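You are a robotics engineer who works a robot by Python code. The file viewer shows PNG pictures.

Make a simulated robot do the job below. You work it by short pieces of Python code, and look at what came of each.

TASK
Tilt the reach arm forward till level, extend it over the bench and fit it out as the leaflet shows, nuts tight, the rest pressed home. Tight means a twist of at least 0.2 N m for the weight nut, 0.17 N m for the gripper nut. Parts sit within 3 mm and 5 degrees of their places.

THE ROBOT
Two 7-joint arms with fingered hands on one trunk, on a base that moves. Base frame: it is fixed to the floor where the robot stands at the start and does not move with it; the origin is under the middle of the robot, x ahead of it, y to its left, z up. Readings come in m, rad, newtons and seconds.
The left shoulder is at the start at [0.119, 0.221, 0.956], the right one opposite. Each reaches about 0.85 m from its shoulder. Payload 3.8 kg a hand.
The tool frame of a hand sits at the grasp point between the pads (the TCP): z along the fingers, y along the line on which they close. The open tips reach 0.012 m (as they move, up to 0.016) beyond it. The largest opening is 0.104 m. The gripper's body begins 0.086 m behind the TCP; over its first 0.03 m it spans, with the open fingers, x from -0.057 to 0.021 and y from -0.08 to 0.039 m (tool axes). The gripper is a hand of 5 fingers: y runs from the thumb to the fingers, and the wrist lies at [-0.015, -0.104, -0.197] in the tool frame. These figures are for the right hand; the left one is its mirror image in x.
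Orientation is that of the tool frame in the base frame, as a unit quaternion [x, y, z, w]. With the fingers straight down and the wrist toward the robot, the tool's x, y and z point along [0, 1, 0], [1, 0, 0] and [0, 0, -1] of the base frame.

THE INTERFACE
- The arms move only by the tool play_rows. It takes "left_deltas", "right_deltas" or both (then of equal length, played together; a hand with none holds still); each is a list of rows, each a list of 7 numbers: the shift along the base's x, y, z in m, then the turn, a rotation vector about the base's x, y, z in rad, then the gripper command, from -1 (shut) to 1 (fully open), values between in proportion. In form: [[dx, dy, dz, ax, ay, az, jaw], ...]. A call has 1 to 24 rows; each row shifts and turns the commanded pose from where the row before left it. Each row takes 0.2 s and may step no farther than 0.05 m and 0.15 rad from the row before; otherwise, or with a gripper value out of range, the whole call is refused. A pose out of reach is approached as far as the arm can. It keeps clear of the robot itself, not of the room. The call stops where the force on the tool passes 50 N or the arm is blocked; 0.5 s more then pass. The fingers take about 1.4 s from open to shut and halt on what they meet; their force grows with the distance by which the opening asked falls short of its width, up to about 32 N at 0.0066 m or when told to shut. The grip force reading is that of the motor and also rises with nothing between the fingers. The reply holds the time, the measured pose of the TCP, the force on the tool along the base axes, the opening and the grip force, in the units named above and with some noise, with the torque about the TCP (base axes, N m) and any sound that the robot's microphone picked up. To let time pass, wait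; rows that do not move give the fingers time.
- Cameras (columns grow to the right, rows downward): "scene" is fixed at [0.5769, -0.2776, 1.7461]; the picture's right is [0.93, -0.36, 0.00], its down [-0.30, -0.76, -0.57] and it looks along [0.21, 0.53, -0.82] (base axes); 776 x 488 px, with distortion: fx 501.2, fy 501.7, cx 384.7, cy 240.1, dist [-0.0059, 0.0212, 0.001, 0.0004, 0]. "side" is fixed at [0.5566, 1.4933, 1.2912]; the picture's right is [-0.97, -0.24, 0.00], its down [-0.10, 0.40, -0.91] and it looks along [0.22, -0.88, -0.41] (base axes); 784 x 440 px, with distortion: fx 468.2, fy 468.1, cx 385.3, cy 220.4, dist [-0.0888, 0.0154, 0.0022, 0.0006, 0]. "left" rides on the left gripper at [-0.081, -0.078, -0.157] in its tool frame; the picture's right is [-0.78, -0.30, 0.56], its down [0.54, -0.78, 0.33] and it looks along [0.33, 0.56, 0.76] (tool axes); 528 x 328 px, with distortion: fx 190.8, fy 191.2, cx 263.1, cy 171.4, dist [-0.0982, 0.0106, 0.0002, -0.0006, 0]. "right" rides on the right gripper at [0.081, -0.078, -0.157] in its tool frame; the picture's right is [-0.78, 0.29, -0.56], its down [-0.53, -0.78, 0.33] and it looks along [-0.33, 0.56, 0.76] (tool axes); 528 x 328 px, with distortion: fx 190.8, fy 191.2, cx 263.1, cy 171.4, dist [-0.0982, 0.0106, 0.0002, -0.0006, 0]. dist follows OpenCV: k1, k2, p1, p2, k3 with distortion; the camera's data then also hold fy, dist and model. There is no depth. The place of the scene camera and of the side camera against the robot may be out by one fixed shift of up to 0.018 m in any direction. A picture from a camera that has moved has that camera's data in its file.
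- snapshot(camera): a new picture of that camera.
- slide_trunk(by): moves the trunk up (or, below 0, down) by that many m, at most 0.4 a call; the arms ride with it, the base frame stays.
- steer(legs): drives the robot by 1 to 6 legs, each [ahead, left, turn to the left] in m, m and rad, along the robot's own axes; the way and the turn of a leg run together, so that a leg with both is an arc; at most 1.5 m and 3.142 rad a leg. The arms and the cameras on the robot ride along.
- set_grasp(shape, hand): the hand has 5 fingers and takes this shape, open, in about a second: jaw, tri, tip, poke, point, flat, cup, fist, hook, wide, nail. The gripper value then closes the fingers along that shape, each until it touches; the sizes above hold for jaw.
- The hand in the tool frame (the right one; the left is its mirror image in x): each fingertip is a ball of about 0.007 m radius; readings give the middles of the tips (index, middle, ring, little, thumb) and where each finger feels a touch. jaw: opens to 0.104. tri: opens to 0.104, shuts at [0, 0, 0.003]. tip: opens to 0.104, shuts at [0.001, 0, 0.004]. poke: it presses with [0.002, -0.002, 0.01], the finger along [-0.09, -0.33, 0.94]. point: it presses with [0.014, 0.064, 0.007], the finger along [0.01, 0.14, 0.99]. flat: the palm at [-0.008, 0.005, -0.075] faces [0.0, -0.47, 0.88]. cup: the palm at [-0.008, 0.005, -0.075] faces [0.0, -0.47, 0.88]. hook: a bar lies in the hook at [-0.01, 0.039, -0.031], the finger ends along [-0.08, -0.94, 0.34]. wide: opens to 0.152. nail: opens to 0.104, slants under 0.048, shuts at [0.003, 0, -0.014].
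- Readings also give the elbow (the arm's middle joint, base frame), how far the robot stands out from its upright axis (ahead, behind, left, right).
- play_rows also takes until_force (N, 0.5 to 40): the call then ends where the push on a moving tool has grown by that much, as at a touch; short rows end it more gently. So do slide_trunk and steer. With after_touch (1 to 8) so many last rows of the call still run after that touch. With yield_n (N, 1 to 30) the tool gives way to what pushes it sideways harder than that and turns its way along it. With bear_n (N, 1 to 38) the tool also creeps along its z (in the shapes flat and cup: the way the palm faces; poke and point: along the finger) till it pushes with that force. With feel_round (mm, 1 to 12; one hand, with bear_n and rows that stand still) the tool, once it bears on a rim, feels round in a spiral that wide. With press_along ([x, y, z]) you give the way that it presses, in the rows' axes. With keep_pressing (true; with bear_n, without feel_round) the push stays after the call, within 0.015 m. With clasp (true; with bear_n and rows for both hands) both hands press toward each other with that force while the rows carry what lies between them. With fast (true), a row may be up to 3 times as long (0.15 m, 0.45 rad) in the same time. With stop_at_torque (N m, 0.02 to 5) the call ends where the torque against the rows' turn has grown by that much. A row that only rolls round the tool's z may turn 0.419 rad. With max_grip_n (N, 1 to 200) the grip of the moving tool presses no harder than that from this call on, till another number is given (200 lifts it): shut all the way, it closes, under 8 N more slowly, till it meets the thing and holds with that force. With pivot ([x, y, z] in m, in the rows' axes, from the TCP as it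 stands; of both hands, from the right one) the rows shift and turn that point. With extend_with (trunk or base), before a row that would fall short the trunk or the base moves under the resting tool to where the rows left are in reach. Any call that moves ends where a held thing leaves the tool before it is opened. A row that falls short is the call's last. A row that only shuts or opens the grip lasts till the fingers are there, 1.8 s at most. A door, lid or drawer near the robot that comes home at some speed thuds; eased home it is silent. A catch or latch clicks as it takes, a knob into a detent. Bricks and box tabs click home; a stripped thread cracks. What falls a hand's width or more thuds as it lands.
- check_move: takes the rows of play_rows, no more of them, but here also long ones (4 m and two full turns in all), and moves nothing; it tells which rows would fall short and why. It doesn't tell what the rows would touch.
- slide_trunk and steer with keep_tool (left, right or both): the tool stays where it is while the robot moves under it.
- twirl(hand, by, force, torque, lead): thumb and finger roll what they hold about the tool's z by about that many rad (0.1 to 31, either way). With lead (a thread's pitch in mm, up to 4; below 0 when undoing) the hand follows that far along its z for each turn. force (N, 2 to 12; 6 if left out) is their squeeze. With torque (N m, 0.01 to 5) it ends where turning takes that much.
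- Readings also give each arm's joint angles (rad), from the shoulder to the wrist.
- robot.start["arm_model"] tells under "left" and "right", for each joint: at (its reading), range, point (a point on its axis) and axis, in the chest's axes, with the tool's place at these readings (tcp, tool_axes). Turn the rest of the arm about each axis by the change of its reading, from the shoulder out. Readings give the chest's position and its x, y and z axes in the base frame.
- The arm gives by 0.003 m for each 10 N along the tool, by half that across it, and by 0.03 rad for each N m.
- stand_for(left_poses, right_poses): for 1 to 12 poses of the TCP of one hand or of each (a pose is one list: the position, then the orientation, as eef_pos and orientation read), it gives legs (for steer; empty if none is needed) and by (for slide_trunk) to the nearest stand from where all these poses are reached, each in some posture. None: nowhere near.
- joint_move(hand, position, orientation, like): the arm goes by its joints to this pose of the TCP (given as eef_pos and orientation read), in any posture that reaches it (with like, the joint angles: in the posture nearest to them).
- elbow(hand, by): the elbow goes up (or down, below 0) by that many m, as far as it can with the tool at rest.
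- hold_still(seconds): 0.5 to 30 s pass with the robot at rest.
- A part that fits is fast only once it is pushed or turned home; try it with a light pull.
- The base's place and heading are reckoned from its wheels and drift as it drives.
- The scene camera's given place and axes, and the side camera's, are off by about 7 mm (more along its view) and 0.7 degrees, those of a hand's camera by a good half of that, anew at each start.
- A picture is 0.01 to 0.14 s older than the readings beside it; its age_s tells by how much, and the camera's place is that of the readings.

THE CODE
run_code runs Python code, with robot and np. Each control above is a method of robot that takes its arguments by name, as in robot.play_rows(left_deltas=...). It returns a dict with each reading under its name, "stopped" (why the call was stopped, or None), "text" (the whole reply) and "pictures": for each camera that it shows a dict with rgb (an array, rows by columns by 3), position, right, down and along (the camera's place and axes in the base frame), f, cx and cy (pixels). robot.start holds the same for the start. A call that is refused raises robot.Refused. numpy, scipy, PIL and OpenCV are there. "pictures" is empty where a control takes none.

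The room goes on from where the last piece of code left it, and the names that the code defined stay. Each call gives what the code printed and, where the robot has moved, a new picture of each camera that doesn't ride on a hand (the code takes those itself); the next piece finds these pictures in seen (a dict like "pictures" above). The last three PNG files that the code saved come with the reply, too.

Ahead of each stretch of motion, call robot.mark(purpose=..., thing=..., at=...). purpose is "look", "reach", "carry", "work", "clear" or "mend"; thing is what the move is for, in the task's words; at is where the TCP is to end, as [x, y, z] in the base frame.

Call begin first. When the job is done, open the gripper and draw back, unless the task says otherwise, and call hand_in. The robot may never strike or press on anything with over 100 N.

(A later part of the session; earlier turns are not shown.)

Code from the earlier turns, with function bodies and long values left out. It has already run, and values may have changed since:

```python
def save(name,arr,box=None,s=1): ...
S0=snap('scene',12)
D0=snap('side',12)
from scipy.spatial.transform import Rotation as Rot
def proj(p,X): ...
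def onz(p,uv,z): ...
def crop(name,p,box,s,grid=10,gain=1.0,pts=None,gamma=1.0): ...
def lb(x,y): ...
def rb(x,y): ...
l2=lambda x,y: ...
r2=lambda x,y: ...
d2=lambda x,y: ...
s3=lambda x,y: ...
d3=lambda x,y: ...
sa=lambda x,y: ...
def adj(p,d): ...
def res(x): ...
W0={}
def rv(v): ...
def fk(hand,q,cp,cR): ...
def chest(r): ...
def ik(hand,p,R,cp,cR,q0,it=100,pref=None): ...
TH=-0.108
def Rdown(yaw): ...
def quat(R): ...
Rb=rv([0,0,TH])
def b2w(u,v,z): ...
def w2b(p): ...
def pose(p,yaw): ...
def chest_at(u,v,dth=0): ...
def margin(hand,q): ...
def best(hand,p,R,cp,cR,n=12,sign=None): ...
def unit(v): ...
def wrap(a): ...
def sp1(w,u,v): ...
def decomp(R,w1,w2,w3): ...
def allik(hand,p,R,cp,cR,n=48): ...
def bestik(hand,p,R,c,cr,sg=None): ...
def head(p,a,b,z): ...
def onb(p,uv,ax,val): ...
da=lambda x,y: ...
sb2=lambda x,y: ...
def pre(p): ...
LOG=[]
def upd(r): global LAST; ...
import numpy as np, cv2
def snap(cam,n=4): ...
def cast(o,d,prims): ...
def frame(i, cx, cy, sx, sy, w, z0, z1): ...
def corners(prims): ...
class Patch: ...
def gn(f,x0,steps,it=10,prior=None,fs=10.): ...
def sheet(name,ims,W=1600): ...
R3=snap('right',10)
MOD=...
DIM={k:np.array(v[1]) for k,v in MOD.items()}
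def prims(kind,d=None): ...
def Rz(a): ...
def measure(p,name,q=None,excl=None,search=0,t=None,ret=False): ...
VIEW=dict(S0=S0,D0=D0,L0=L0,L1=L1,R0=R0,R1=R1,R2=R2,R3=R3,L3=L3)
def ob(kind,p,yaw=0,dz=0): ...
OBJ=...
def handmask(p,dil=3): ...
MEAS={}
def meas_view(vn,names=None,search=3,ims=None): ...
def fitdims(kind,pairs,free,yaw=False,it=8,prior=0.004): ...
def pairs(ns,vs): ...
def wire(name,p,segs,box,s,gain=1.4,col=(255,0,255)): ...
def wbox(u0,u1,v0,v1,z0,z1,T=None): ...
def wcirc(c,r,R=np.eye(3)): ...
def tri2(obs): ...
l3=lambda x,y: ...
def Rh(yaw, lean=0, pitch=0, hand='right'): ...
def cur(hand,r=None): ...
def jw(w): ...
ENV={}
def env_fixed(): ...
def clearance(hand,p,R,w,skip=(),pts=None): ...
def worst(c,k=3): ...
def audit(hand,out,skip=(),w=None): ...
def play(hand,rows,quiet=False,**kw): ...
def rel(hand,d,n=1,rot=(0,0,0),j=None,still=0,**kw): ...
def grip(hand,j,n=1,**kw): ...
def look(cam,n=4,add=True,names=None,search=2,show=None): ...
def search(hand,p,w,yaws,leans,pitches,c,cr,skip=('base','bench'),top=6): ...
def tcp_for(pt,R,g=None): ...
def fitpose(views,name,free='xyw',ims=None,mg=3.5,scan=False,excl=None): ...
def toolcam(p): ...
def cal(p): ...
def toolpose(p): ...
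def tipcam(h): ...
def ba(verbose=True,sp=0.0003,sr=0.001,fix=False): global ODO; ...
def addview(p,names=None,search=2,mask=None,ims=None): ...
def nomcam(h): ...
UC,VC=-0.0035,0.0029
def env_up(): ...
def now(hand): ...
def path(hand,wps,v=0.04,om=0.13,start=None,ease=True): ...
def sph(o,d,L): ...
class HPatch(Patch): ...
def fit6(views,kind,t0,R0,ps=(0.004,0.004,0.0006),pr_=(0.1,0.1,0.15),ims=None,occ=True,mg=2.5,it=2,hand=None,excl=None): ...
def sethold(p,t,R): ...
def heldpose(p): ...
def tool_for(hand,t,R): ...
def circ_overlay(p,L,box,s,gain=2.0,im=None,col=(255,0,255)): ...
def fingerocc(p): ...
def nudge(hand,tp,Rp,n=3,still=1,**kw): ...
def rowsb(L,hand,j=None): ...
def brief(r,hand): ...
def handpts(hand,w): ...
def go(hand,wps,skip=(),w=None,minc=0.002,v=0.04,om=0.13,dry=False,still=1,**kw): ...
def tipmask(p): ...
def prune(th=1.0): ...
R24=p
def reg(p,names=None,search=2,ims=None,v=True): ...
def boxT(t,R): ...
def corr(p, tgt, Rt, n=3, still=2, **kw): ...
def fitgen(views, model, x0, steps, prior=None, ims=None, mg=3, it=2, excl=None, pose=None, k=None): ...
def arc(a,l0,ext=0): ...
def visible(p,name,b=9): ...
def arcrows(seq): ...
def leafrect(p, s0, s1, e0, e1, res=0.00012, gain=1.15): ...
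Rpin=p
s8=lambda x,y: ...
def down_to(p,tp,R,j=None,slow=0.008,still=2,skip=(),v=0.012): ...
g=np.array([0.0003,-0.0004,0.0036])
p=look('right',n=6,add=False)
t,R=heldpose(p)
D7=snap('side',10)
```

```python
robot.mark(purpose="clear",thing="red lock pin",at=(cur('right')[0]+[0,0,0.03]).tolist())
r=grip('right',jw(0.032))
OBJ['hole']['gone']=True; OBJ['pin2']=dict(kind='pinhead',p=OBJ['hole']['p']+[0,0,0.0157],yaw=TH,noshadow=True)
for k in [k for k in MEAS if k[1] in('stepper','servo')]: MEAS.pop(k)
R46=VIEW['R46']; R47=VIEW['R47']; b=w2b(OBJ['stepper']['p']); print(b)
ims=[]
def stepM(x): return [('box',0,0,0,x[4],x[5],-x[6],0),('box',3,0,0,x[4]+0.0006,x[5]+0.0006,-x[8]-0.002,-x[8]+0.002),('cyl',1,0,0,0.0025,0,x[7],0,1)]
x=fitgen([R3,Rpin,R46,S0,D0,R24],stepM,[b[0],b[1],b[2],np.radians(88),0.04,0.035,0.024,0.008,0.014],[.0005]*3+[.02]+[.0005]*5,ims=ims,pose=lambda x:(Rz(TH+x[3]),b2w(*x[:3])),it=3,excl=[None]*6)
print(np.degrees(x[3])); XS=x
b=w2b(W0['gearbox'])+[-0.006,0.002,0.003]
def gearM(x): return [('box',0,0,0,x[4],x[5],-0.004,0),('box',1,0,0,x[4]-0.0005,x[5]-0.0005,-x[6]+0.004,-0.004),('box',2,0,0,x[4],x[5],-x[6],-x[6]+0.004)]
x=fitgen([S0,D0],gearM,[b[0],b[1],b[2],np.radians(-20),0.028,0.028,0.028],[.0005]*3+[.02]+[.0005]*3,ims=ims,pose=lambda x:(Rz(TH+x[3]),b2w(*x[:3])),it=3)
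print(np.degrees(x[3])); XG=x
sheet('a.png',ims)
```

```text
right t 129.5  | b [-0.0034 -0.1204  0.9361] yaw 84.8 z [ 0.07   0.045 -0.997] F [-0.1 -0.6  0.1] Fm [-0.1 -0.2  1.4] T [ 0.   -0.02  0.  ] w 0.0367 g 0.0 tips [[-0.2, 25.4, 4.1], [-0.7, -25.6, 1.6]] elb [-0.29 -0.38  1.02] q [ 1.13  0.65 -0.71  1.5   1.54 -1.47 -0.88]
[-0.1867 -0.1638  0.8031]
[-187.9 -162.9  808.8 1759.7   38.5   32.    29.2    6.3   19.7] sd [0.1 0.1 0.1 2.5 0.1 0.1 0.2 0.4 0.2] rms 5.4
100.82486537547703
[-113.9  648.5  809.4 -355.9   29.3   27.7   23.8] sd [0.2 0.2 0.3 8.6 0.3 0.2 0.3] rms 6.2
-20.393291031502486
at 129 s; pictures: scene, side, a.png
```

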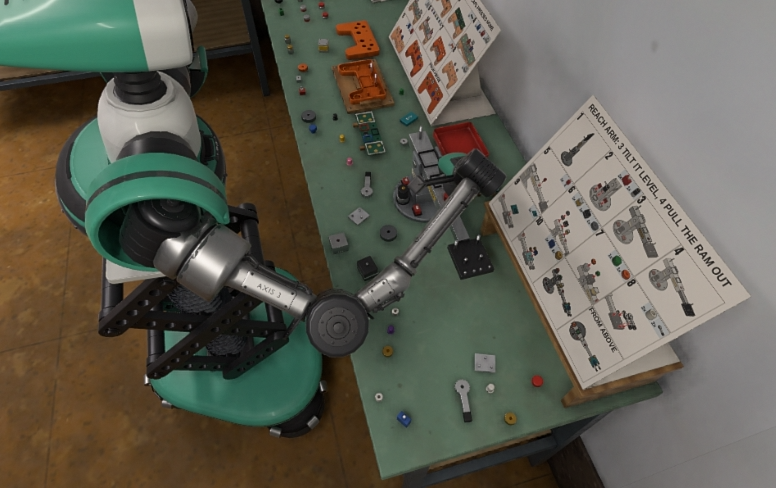

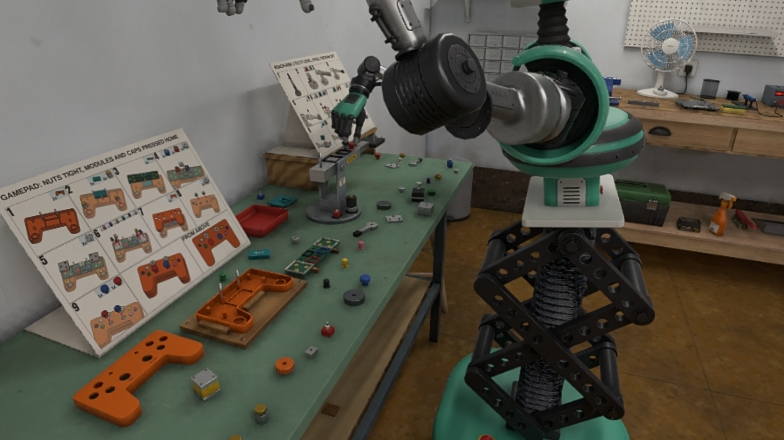

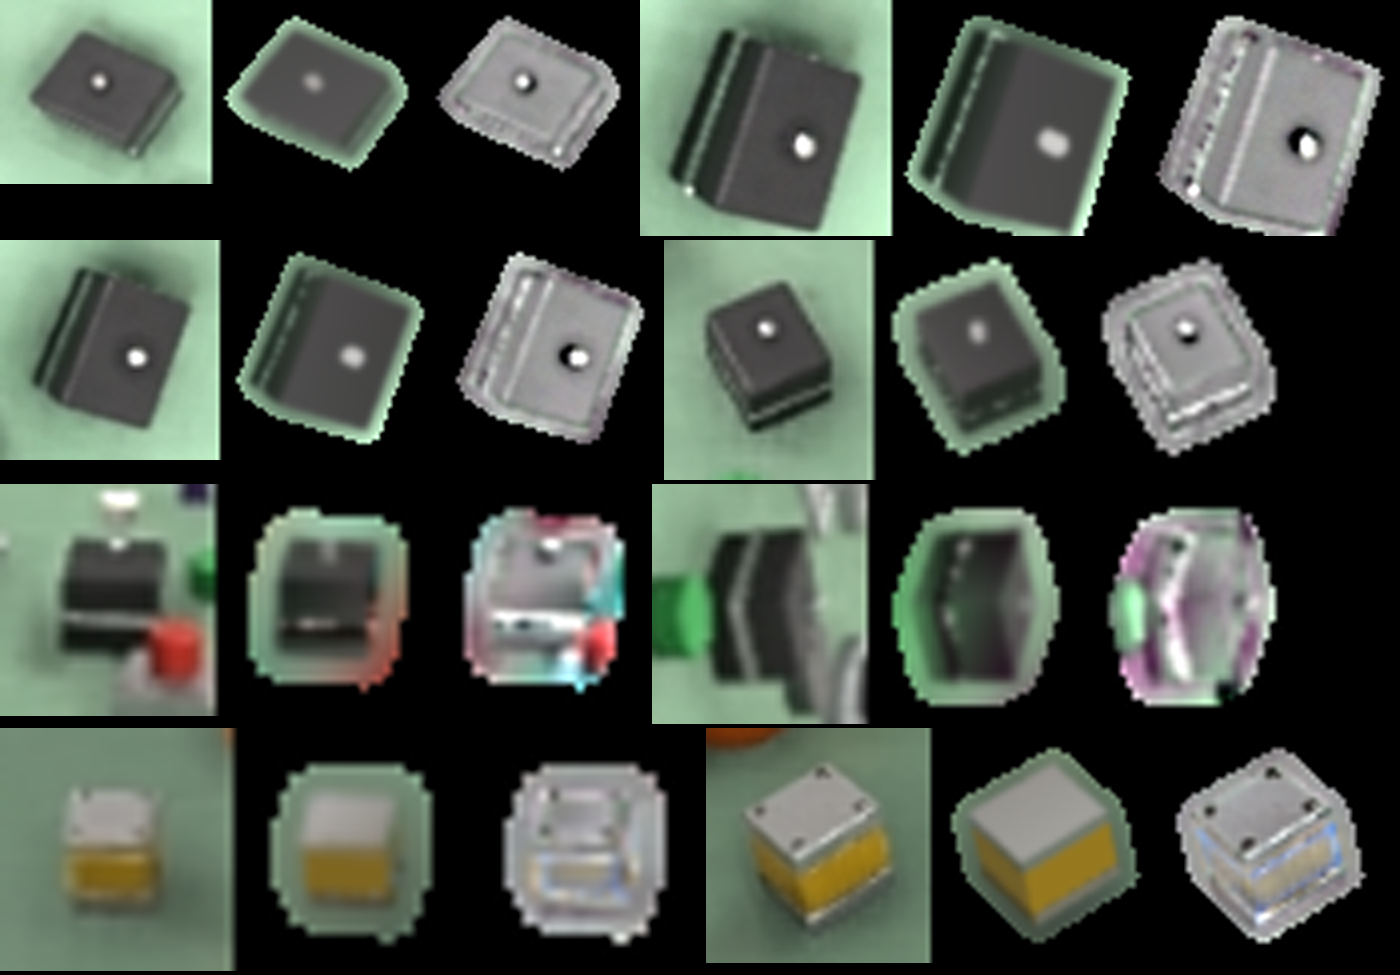

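```python
MOD['stepper']=(lambda d:[('box',0,0,0,d[0],d[1],-d[2],0),('box',3,0,0,d[0]+0.0008,d[1]+0.0008,-d[4]-0.0015,-d[4]+0.0015,1),('cyl',1,0,0,0.0025,0,d[3])],None); DIM['stepper']=XS[4:9].copy()
OBJ['stepper']=dict(kind='stepper',p=b2w(*XS[:3]),yaw=TH+XS[3])
MOD['gear']=(lambda d:gearM([0,0,0,0,d[0],d[1],d[2]]),None); DIM['gear']=np.array([0.0285,0.0285,0.026])
OBJ['gearbox']=dict(kind='gear',p=b2w(*XG[:3]),yaw=TH+XG[3])
for vn in('S0','R3',Rpin['name'],'R46'): meas_view(vn,['stepper'],0)
for vn in('S0','D0'): meas_view(vn,['gearbox'],0)
ENV['pinblock']=(-0.252,-0.215,-0.099,-0.061,0.77,0.803)
R=Rh(100.8,0); pg=OBJ['stepper']['p']-[0,0,0.011]; tp=tcp_for(pg,R,g); t0,_=now('right')
robot.mark(purpose="reach",thing="black motor block",at=tp.tolist())
r=go('right',[(t0+[0,0,0.03],None,None,0.02),(b2w(-0.10,-0.14,0.97),Rh(95,0),jw(0.055)),(tp+Rb@[0.01,0,0.075],R,jw(0.055)),(tp+[0,0,0.035],R,None,0.02)],skip=('pin2',),still=2)
p=look('right',n=6,add=False); ims=[]; reg(p,['stepper','green','weight1','pink','yellow','spacer1','greynut','bluecap','purple'],ims=ims); fitpose([p],'stepper',ims=ims)
print(w2b(OBJ['stepper']['p'])); ims.append(crop(None,p,(170,140,330,280),5,gain=1.5)); sheet('a.png',ims)
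```

```text
rows 11 clear [('boom', 0.4), ('ram', 8.8), ('stepper', 12.6), ('pinblock', 39.4)] ik [0.87, 0.78, 0.53, 0.46, 0.46]
Traceback (most recent call last):
  File "code77", line 11, in <module>
    r=go('right',[(t0+[0,0,0.03],None,None,0.02),(b2w(-0.10,-0.14,0.97),Rh(95,0),jw(0.055)),(tp+Rb@[0.01,0,0.075],R,jw(0.055)),(tp+[0,0,0.035],R,None,0.02)],skip=('pin2',),still=2)
  File "code38", line 36, in go
    assert c>minc,'clearance'
           ^^^^^^
AssertionError: clearance
at 129 s; pictures: scene, side
```

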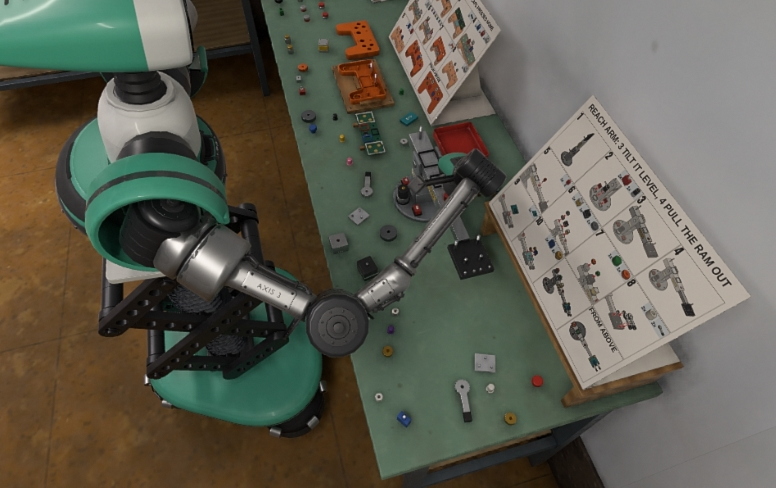

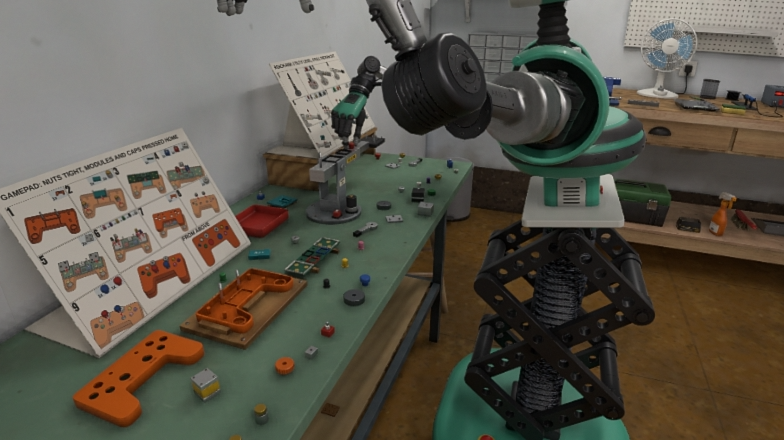

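```python
ENV['boom']=(UC-.021,UC+.021,-0.14,0.088,0.892,0.9255); ENV['rims']=(UC-.02,UC+.02,-0.089,0.018,0.92,0.9297); ENV['tower']=(UC-.028,UC+.028,VC-.019,VC+.019,0.77,0.929)
r=go('right',[(t0+[0,0,0.03],None,None,0.02),(b2w(-0.10,-0.14,0.97),Rh(95,0),jw(0.055)),(tp+Rb@[0.01,0,0.075],R,jw(0.055)),(tp+[0,0,0.035],R,None,0.02)],skip=('pin2',),still=2)
p=look('right',n=6,add=False); ims=[]; reg(p,['stepper','green','weight1','pink','yellow','spacer1','greynut','bluecap','purple'],ims=ims); fitpose([p],'stepper',ims=ims)
print(w2b(OBJ['stepper']['p'])); ims.append(crop(None,p,(170,140,330,280),5,gain=1.5)); sheet('a.png',ims)
```

```text
rows 11 clear [('boom', 7.2), ('rims', 8.3), ('ram', 8.8), ('stepper', 12.6)] ik [0.87, 0.78, 0.53, 0.46, 0.46]
right t 132.2  | b [-0.1866 -0.1607  0.8354] yaw 100.9 z [-0.004 -0.003 -1.   ] F [-0.4  0.7  1.1] Fm [-0.3  0.1 -0.3] T [ 0.01 -0.01 -0.03] w 0.0532 g 0.1 tips [[0.5, 34.2, 4.5], [-0.4, -35.2, 2.1]] elb [-0.41 -0.46  1.  ] q [ 0.62  1.06 -0.63  2.05  1.68 -1.36 -1.05]
R52 dp [-0.1 -0.1 -0.2  0.4  0.1 -0.2] [('stepper', 0.08), ('green', 0.08), ('pink', 0.16), ('yellow', 0.13), ('greynut', 0.22), ('bluecap', 0.02)] dropped []
stepper [-0.1877 -0.1624  0.8079] yaw 102.2 rms 3.5 sd [0.07 0.07 5.79]
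[-0.1877 -0.1626  0.8079]
at 132 s; pictures: scene, side, a.png
```

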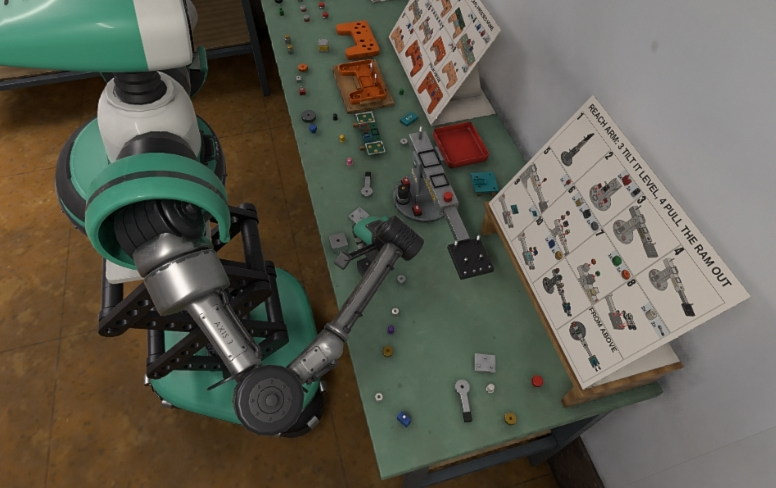

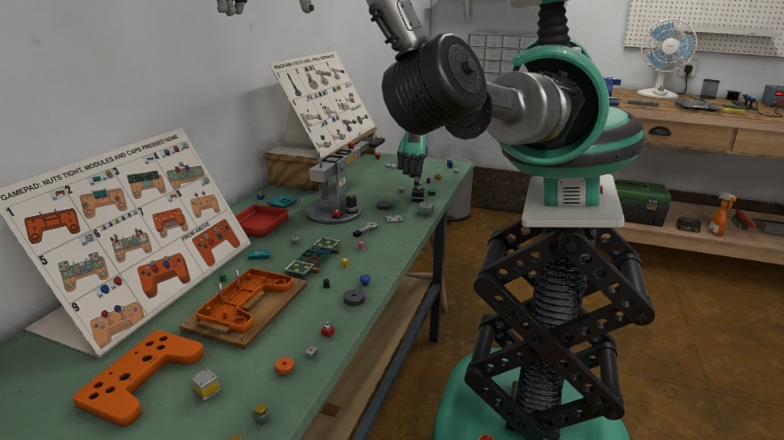

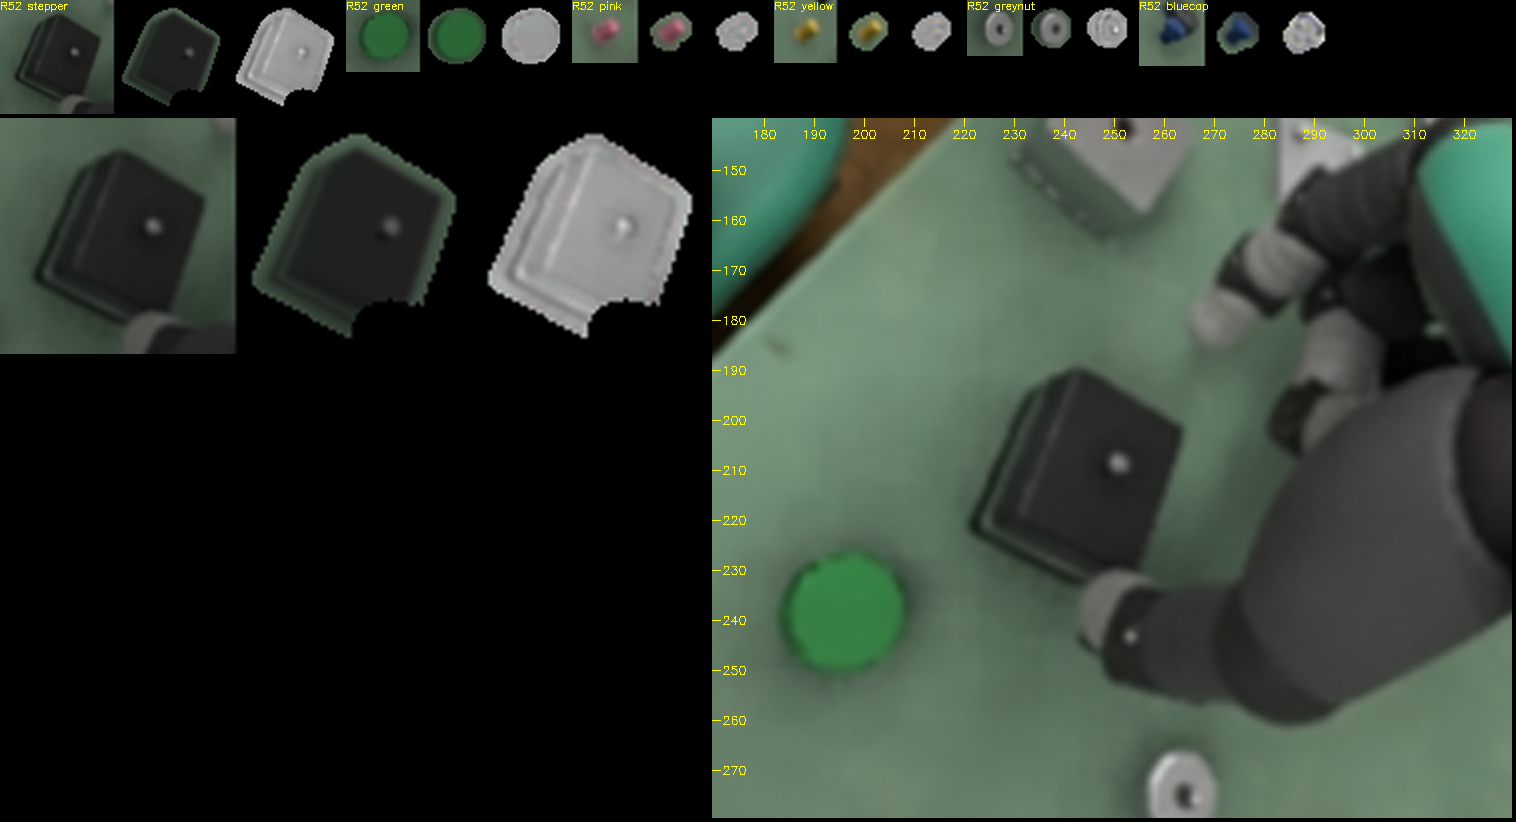

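```python
import inspect
def show(name,ims): return sheet(name,ims)
ims=[]
p=look('right',4,add=False); reg(p,['weight1','green','spacer1','stepper','pink','yellow'],ims=ims)
print(p['name'], w2b(toolpose(p)[0]))
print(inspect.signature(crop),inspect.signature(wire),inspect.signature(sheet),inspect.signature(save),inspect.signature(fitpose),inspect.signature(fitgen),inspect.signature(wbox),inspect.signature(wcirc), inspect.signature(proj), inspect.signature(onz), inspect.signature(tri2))
import cv2
from PIL import Image
Image.fromarray(cv2.resize(np.asarray(p['rgb']).clip(0,255).astype(np.uint8),None,fx=2.5,fy=2.5,interpolation=cv2.INTER_CUBIC)).save('a.png')
s=snap('scene',4)
Image.fromarray(cv2.resize(np.asarray(s['rgb']).clip(0,255).astype(np.uint8),None,fx=2,fy=2,interpolation=cv2.INTER_CUBIC)).save('b.png')
print({k:v for k,v in OBJ['stepper'].items()})
```

```text
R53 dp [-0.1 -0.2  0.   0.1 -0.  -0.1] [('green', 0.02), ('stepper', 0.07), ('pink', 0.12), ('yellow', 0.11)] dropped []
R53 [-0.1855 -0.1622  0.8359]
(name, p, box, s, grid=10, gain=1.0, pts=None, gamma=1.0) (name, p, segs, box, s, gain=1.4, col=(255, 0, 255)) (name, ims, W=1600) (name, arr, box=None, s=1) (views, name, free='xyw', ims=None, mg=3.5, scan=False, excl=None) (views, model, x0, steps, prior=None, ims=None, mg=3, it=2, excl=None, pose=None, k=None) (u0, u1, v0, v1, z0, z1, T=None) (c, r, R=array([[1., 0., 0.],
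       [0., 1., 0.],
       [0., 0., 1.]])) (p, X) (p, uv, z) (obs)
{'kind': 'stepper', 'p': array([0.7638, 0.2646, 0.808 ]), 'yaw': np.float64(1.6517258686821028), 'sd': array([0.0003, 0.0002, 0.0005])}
at 132 s; pictures: a.png, b.png
```

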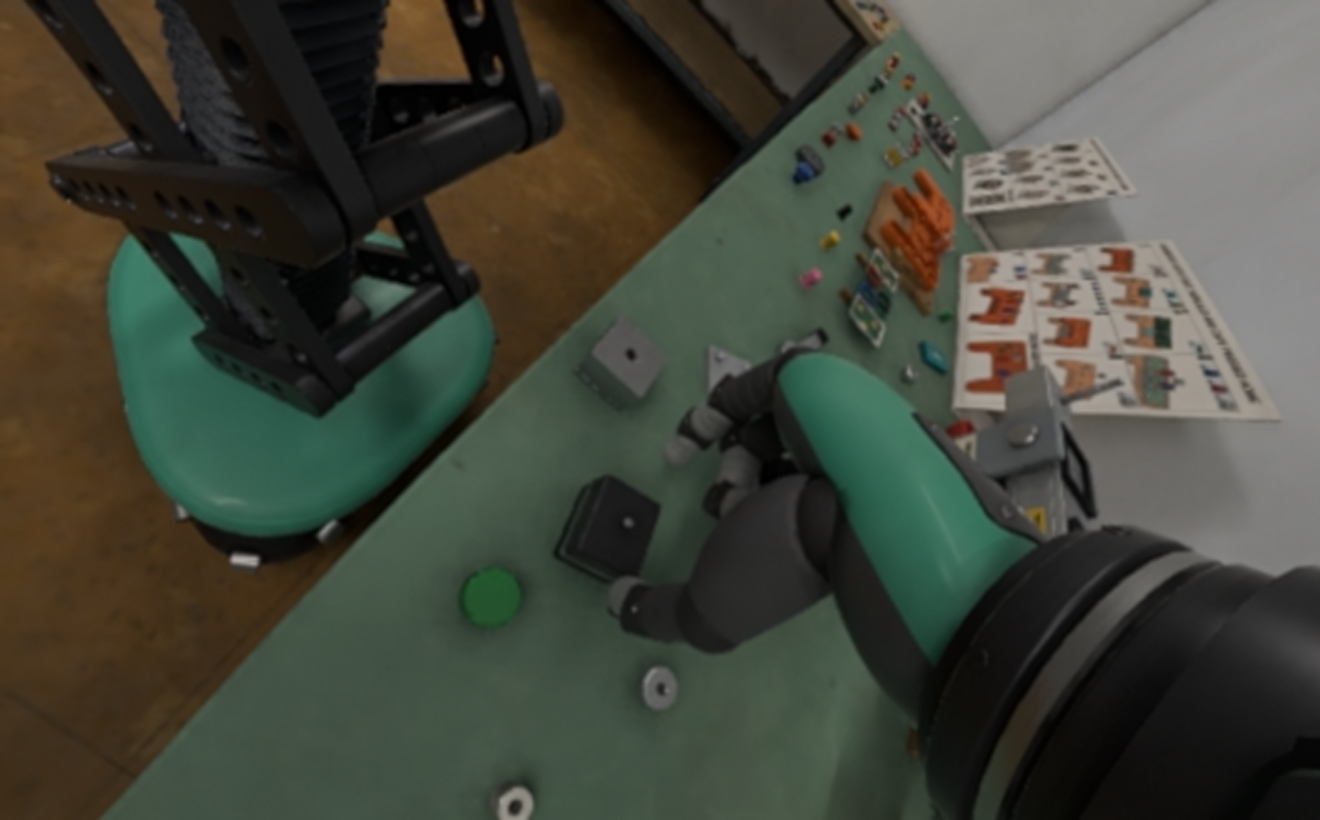

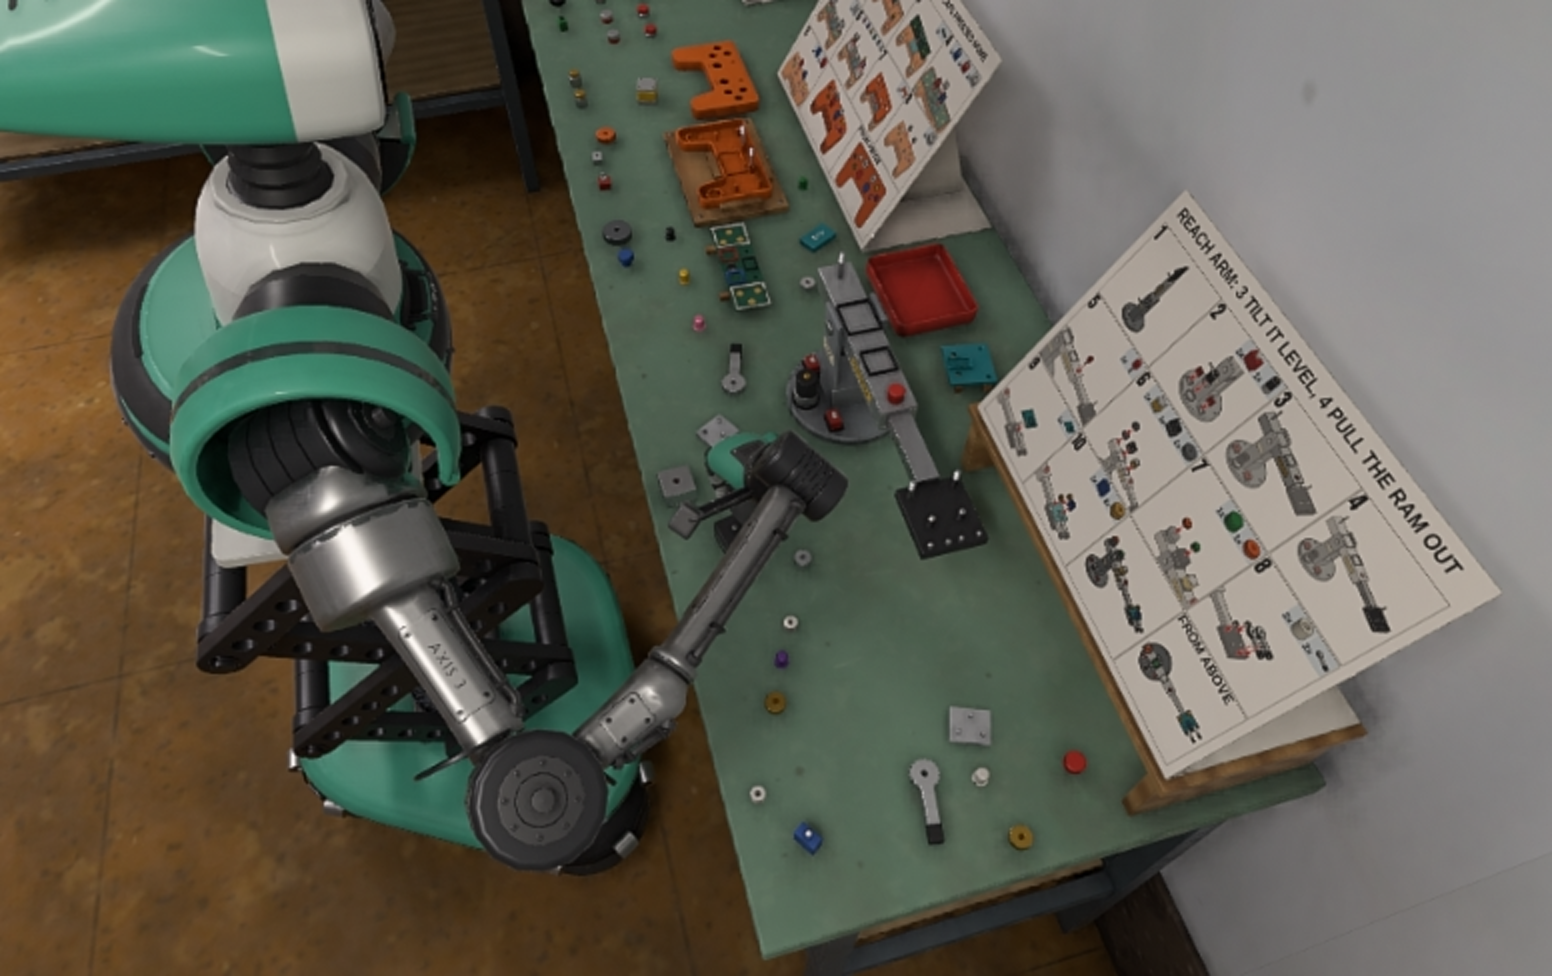

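```python
ims=[]
print(fitpose([p],'stepper','xyw',ims=ims))
print(w2b(OBJ['stepper']['p']),np.degrees(OBJ['stepper']['yaw']-TH))
sheet('a.png',ims)
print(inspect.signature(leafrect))
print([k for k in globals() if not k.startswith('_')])
```

```text
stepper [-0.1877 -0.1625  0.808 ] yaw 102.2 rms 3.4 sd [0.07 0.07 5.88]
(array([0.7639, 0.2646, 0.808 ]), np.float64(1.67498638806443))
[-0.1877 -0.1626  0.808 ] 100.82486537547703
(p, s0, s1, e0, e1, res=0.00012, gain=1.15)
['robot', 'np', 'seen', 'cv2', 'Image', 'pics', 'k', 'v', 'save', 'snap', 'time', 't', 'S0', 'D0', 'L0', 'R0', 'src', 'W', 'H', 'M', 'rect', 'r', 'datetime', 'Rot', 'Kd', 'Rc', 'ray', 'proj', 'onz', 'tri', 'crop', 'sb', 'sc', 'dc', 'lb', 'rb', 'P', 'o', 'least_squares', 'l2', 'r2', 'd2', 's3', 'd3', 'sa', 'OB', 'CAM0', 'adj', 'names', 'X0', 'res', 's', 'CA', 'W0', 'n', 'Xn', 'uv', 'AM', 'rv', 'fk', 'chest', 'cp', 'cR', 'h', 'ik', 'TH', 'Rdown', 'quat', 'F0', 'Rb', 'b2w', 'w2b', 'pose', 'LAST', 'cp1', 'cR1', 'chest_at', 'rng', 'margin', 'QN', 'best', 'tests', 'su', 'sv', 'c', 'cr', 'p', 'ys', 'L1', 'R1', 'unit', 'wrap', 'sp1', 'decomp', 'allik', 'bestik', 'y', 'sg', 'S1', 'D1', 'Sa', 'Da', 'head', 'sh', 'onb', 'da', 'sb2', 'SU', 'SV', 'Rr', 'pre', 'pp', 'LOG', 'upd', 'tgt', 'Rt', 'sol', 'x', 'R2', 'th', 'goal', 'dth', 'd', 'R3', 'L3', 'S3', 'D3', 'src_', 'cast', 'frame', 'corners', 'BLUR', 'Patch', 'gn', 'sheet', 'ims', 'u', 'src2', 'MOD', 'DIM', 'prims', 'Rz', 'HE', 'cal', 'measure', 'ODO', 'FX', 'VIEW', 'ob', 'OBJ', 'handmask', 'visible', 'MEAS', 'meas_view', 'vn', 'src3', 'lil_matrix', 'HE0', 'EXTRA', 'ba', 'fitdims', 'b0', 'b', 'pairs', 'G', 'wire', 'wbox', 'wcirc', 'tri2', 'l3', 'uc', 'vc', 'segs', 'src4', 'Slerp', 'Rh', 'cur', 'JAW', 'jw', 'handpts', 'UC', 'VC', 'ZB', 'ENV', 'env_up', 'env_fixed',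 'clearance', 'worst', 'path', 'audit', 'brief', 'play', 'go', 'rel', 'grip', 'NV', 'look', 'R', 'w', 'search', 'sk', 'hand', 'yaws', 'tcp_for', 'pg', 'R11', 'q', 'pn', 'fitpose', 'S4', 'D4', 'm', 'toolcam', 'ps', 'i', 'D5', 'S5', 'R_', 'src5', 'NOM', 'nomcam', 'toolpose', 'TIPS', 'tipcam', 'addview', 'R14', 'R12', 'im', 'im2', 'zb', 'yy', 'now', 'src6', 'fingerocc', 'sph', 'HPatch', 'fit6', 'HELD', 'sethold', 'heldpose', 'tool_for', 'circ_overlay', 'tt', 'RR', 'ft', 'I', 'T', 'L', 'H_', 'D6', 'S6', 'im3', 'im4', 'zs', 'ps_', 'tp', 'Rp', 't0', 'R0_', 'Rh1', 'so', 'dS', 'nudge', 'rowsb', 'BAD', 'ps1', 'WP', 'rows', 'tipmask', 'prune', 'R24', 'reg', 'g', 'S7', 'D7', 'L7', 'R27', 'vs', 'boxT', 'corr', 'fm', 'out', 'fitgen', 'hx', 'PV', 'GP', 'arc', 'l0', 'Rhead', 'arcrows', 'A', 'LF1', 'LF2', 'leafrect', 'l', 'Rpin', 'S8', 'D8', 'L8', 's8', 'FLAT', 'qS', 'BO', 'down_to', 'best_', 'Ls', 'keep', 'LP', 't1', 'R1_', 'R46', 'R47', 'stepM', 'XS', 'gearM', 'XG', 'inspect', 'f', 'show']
at 132 s; pictures: a.png
```

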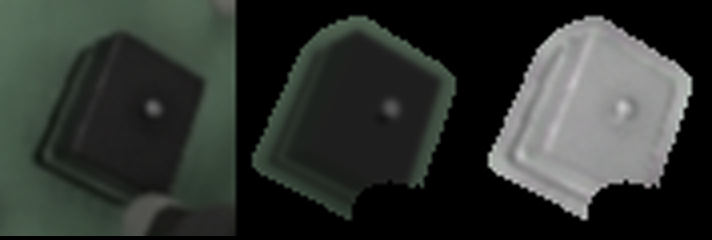

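```python
g=np.array([0.0003,-0.0004,0.0036])
R=Rh(101.7,0); tp=tcp_for(OBJ['stepper']['p']-[0,0,0.011],R,g)
robot.mark(purpose='reach',thing='black motor block',at=[float(x) for x in tp])
r=down_to(p,tp,R,skip=('stepper',))
ims=[]
p=look('right',4,add=False); reg(p,['green','spacer1','pink','yellow','stepper'],ims=ims)
t0,R0_=toolpose(p); print('err',np.round(Rb.T@(t0-tp)*1e3,1))
sheet('a.png',ims)
save('b.png',p['rgb'],(170,130,370,290),5)
```

```text
rows 6 clear [('bench', 9.2), ('green', 21.3), ('pinblock', 23.1), ('greynut', 42.4)] ik [0.47, 0.5, 0.51]
right t 133.9  | b [-0.1898 -0.1612  0.8014] yaw 101.3 z [ 0.005 -0.003 -1.   ] F [-0.5  0.6  0.2] Fm [ 0.1 -0.3 -0.4] T [0.01 0.   0.03] w 0.0532 g 0.1 tips [[0.5, 34.2, 4.5], [-0.4, -35.2, 2.1]] elb [-0.42 -0.46  1.  ] q [ 0.57  1.04 -0.66  2.02  1.62 -1.3  -1.11]
R54 dp [-0.3 -0.1 -0.4 -0.3  0.2  1. ] [('green', 0.15), ('pink', 0.03), ('yellow', 0.45), ('stepper', 0.91)] dropped []
err [-0.5  0.5 -0.9]
at 134 s; pictures: scene, side, a.png, b.png
```

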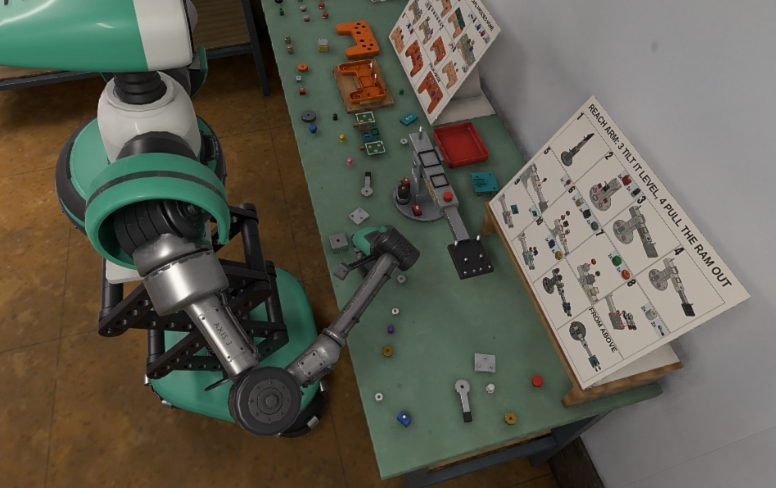

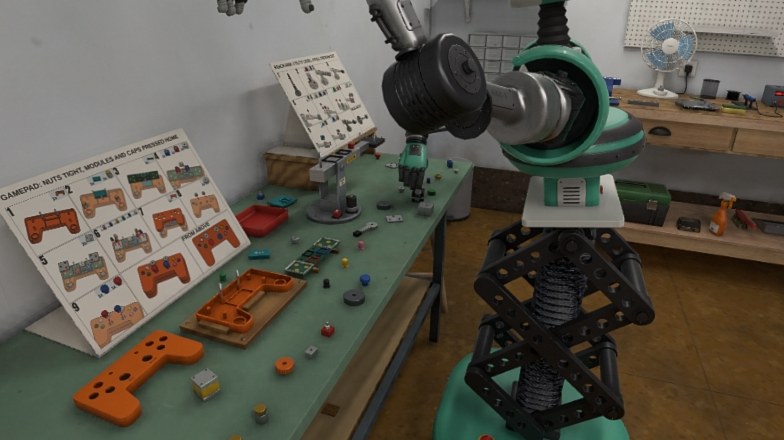

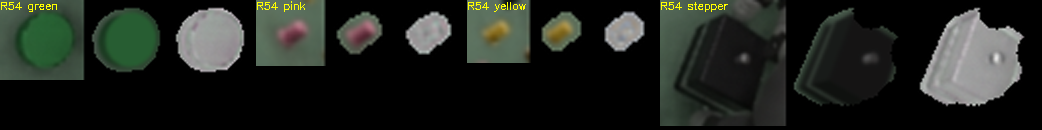

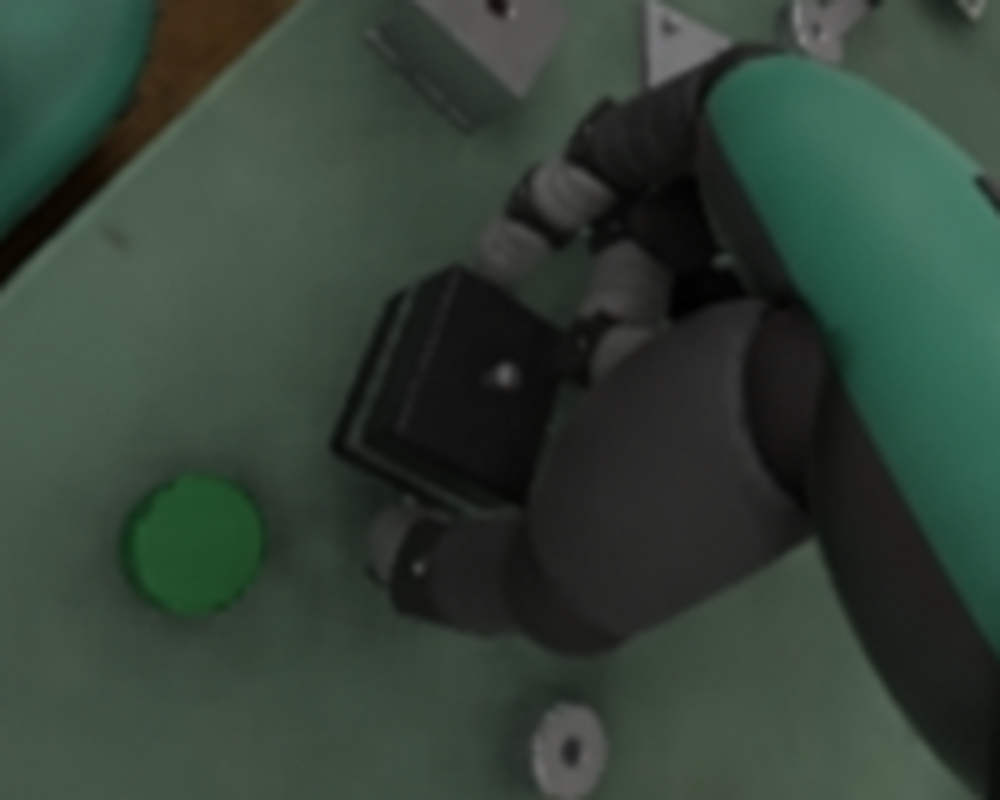

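```python
MEAS.pop((p['name'],'stepper'),None); ba(False,sp=0.0005,sr=0.0007)
r=grip('right',-1,max_grip_n=18)
ims=[]
p=look('right',4,add=False); reg(p,['green','pink','yellow'])
t,R=fit6([p],'stepper',OBJ['stepper']['p'],Rz(OBJ['stepper']['yaw']),ps=(0.002,0.002,0.0005),pr_=(0.03,0.03,0.1),ims=ims)
print(w2b(t),np.degrees(Rot.from_matrix(Rb.T@R).as_euler('xyz')))
sheet('a.png',ims)
save('b.png',p['rgb'],(170,130,370,290),5)
```

```text
right t 135.6  | b [-0.1897 -0.1611  0.8013] yaw 101.3 z [ 0.005 -0.003 -1.   ] F [ 0.  -0.3  0.1] Fm [ 0.1 -0.1 -0. ] T [-0.03 -0.04 -0.03] w 0.0343 g 17.6 tips [[1.3, 20.9, 4.0], [0.8, -27.7, 2.8]] elb [-0.42 -0.46  1.  ] q [ 0.57  1.04 -0.66  2.02  1.62 -1.3  -1.11]
   > right_touch: [[0.0014, 0.0182, 0.0038], -, -, -, [0.0002, -0.0215, 0.0026]]
R55 dp [-0.3 -0.1 -0.2 -0.3  0.2  1. ] [('green', 0.06), ('pink', 0.05), ('yellow', 0.39)] dropped []
stepper at [-0.1865 -0.1614  0.8056] yaw 102.9 tilt(u,v) [0.2 0.4] rms 4.2 sd [0.13 0.16 0.25] [0.4 0.3 0.3]
[-0.1865 -0.1614  0.8056] [  0.3174   0.329  102.9411]
at 136 s; pictures: scene, side, a.png, b.png
```

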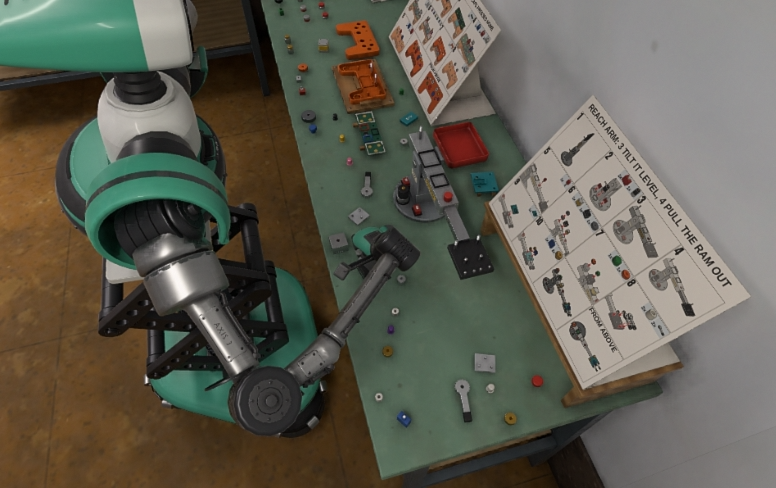

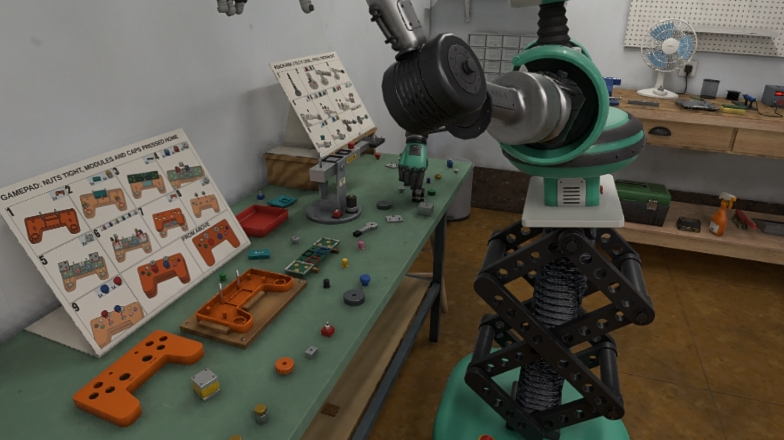

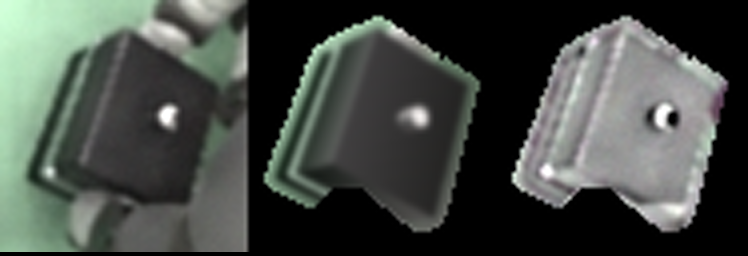

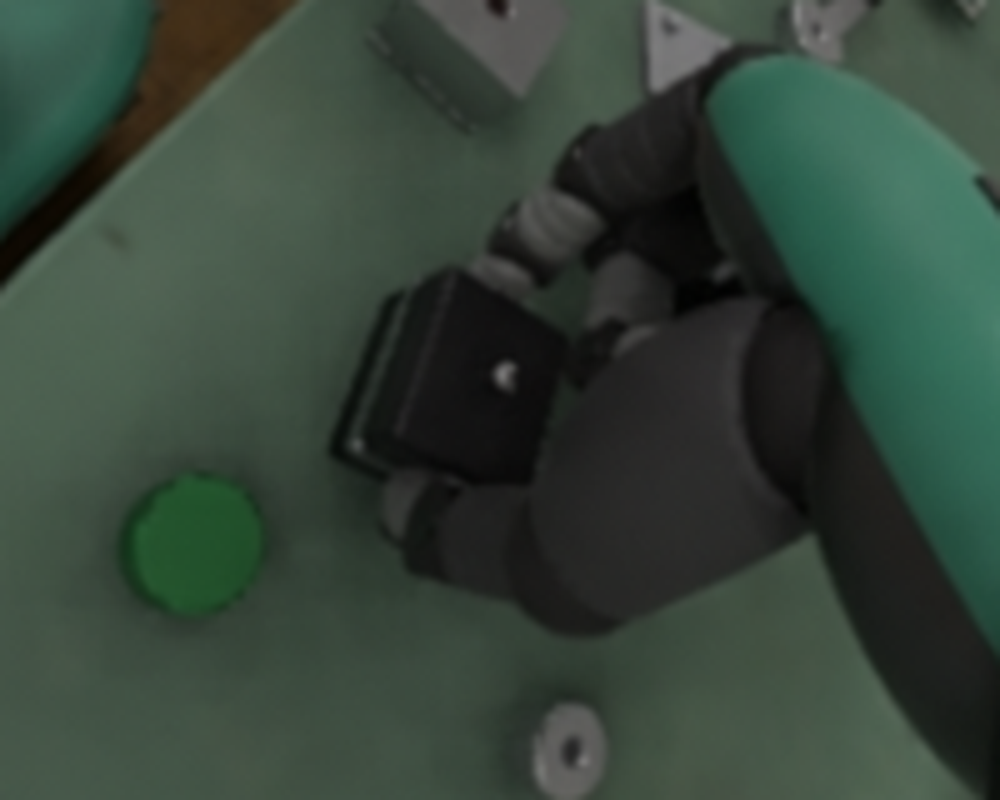

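```python
ims=[]
t0,R0_=toolpose(p)
print('tool',w2b(t0))
print('old in tool',R0_.T@(OBJ['stepper']['p']-t0)*1e3)
t,R=fit6([p],'stepper',OBJ['stepper']['p'],Rz(OBJ['stepper']['yaw']),ps=(0.002,0.002,0.00005),pr_=(0.01,0.01,0.1),ims=ims)
print('new in tool',R0_.T@(t-t0)*1e3)
print(MOD.get('stepper') if isinstance(MOD,dict) else None)
print(prims('stepper') if True else '')
print(LOG[-1])
print(ENV)
```

```text
tool [-0.1879 -0.1615  0.7996]
old in tool [-0.0466 -1.1027 -8.486 ]
stepper at [-0.1874 -0.1629  0.8081] yaw 102.8 tilt(u,v) [-0.3 -0.2] rms 4.5 sd [0.08 0.09 0.06] [0.4 0.3 0.3]
new in tool [-0.2906 -1.4397 -8.4416]
(<function <lambda> at 0x7f549971fa60>, None)
[('box', 0, 0, 0, np.float64(0.03852214879543952), np.float64(0.0319794460225599), np.float64(-0.029194310688077818), 0), ('box', 3, 0, 0, np.float64(0.03932214879543952), np.float64(0.0327794460225599), np.float64(-0.021217428028867825), np.float64(-0.018217428028867822), 1), ('cyl', 1, 0, 0, 0.0025, 0, np.float64(0.006257934605318536))]
time_s: 135.6
left_eef_pos: [0.8831, 0.8365, 1.2874]
left_orientation: [0.741, 0.671, 0.0, 0.0]
left_wrist_force: [0.0, 0.9, 1.6]
left_mean force: [0.23, 0.07, -0.07]
left_ft_torque: [-0.01, 0.01, 0.0]
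left_gripper_width: 0.1038
left_finger_force: 0.0
left_shape: jaw
left_fingertips: [[-0.006, 0.0576, 0.0033], [0.0112, 0.0588, 0.0039], [0.0285, 0.0599, 0.0006], [0.0436, 0.0569, -0.0194], [-0.0003, -0.0588, 0.0019]]
left_joint angles: [2.046, 1.155, -0.817, 1.522, 1.403, -2.012, 0.279]
left_elbow: [0.6347, 0.9309, 1.198]
right_eef_pos: [0.762, 0.2663, 0.8013]
right_orientation: [-0.045, 0.999, -0.002, 0.002]
right_wrist_force: [0.0, -0.3, 0.1]
right_mean force: [0.05, -0.15, -0.04]
right_ft_torque: [-0.03, -0.04, -0.03]
right_gripper_width: 0.0343
right_finger_force: 17.6
right_shape: tip
right_fingertips: [[0.0013, 0.0209, 0.004], [-0.0086, -0.0032, -0.0538], [-0.0242, -0.0066, -0.0602], [-0.0362, -0.0072, -0.066], [0.0008, -0.0277, 0.0028]]
right_touch: [[0.0014, 0.0182, 0.0038], -, -, -, [0.0002, -0.0215, 0.0026]]
right_joint angles: [0.569, 1.044, -0.663, 2.023, 1.625, -1.304, -1.11]
right_elbow: [0.5028, -0.0025, 0.9954]
right joints allow a turn about the tool's z of: [2.443, -2.618]
trunk travel left (down, up): [-0.215, 0.241]
robot x, y, heading: [0.4052, 0.4732, -0.099]
stands out: [0.513, 0.386, 0.548, 0.543]
chest position: [0.423, 0.4718, 1.1424]
chest axes: [[0.9834, -0.0976, -0.153], [0.0988, 0.9951, -0.0001], [0.1523, -0.015, 0.9882]]
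{'bench': (-0.266, 0.32, -0.58, 1.5, 0.74, np.float64(0.7803385976942909)), 'shelf': (0.095, 0.3, -0.565, -0.12, 0.77, 0.88), 'tray': (0.095, 0.21, 0.055, 0.185, 0.77, 0.8), 'pinblock': (-0.252, -0.215, -0.099, -0.061, 0.77, 0.803), 'gamepad': (-0.11, 0.04, 0.38, 0.6, 0.77, 0.83), 'tower': (-0.0315, 0.0245, -0.0161, 0.0219, 0.77, 0.929), 'boom': (-0.0245, 0.0175, -0.14, 0.088, 0.892, 0.9255), 'ram': (-0.0195, 0.0125, -0.225, -0.14, 0.898, 0.922), 'headp': (-0.037, 0.031, -0.3, -0.222, 0.903, 0.913), 'studs': (-0.03, 0.024, -0.278, -0.228, 0.913, 0.947), 'post': (-0.006500000000000001, -0.0005, 0.056, 0.064, 0.93, 0.968), 'base': (-0.0685, 0.0615, -0.0621, 0.0679, 0.77, 0.7925), 'rims': (-0.0235, 0.0165, -0.089, 0.018, 0.92, 0.9297)}
at 136 s; pictures: none, as the robot has not moved
```

```python
sethold(p,t,R); OBJ['stepper']['gone']=True
print(OBJ['ssock'],OBJ['gsock'])
Rt=Rz(TH+np.pi/2)
tgt=OBJ['ssock']['p'].copy(); tgt[2]=0.9255+0.0290
hov=tgt+[0,0,0.016]
tp,Rp=tool_for('right',hov,Rt)
robot.mark(purpose='carry',thing='black motor block',at=[float(x) for x in tool_for('right',tgt,Rt)[0]])
a=w2b(t0)
wps=[(t0+[0,0,0.03],R0_,None,0.015),(b2w(a[0]+0.02,a[1]+0.02,0.90),R0_,None),(b2w(-0.08,-0.06,0.98),Rp,None),(tp+[0,0,0.015],Rp,None,0.025),(tp,Rp,None,0.01)]
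r=go('right',wps,skip=('stepper','ssock','gsock'),still=2)
ims=[]
p=look('right',4,add=False)
save('b.png',p['rgb'],(130,100,400,320),4)
```

```text
in tool [-0.0003 -0.0014 -0.0084]
{'kind': 'ssock', 'p': array([0.964 , 0.4009, 0.9296]), 'yaw': np.float64(1.454208109681162), 'flat': True, 'sd': array([0.0003, 0.0005, 0.0004])} {'kind': 'gsock', 'p': array([0.9568, 0.3354, 0.9297]), 'yaw': np.float64(1.4639628778902751), 'flat': True, 'sd': array([0.0003, 0.0003, 0.0004])}
rows 15 clear [('bench', 13.3), ('rims', 21.3), ('tower', 22.0), ('boom', 25.5)] ik [0.49, 0.46, 0.62, 0.81, 0.82, 0.83]
right t 139.4  | b [-0.005  -0.0035  0.9622] yaw 89.0 z [-0.004 -0.002 -1.   ] F [ 0.7 -0.3 -1.3] Fm [ 0.1 -0.5 -1.6] T [0.02 0.03 0.  ] w 0.0324 g 18.1 tips [[1.2, 21.5, 4.3], [0.8, -27.7, 2.8]] elb [-0.24 -0.29  1.04] q [ 1.31  0.34 -0.82  1.32  1.45 -1.54 -0.74]
   > right_touch: [[0.0004, 0.0187, 0.0037], -, -, -, [0.0, -0.0218, 0.0031]]
at 139 s; pictures: scene, side, b.png
```

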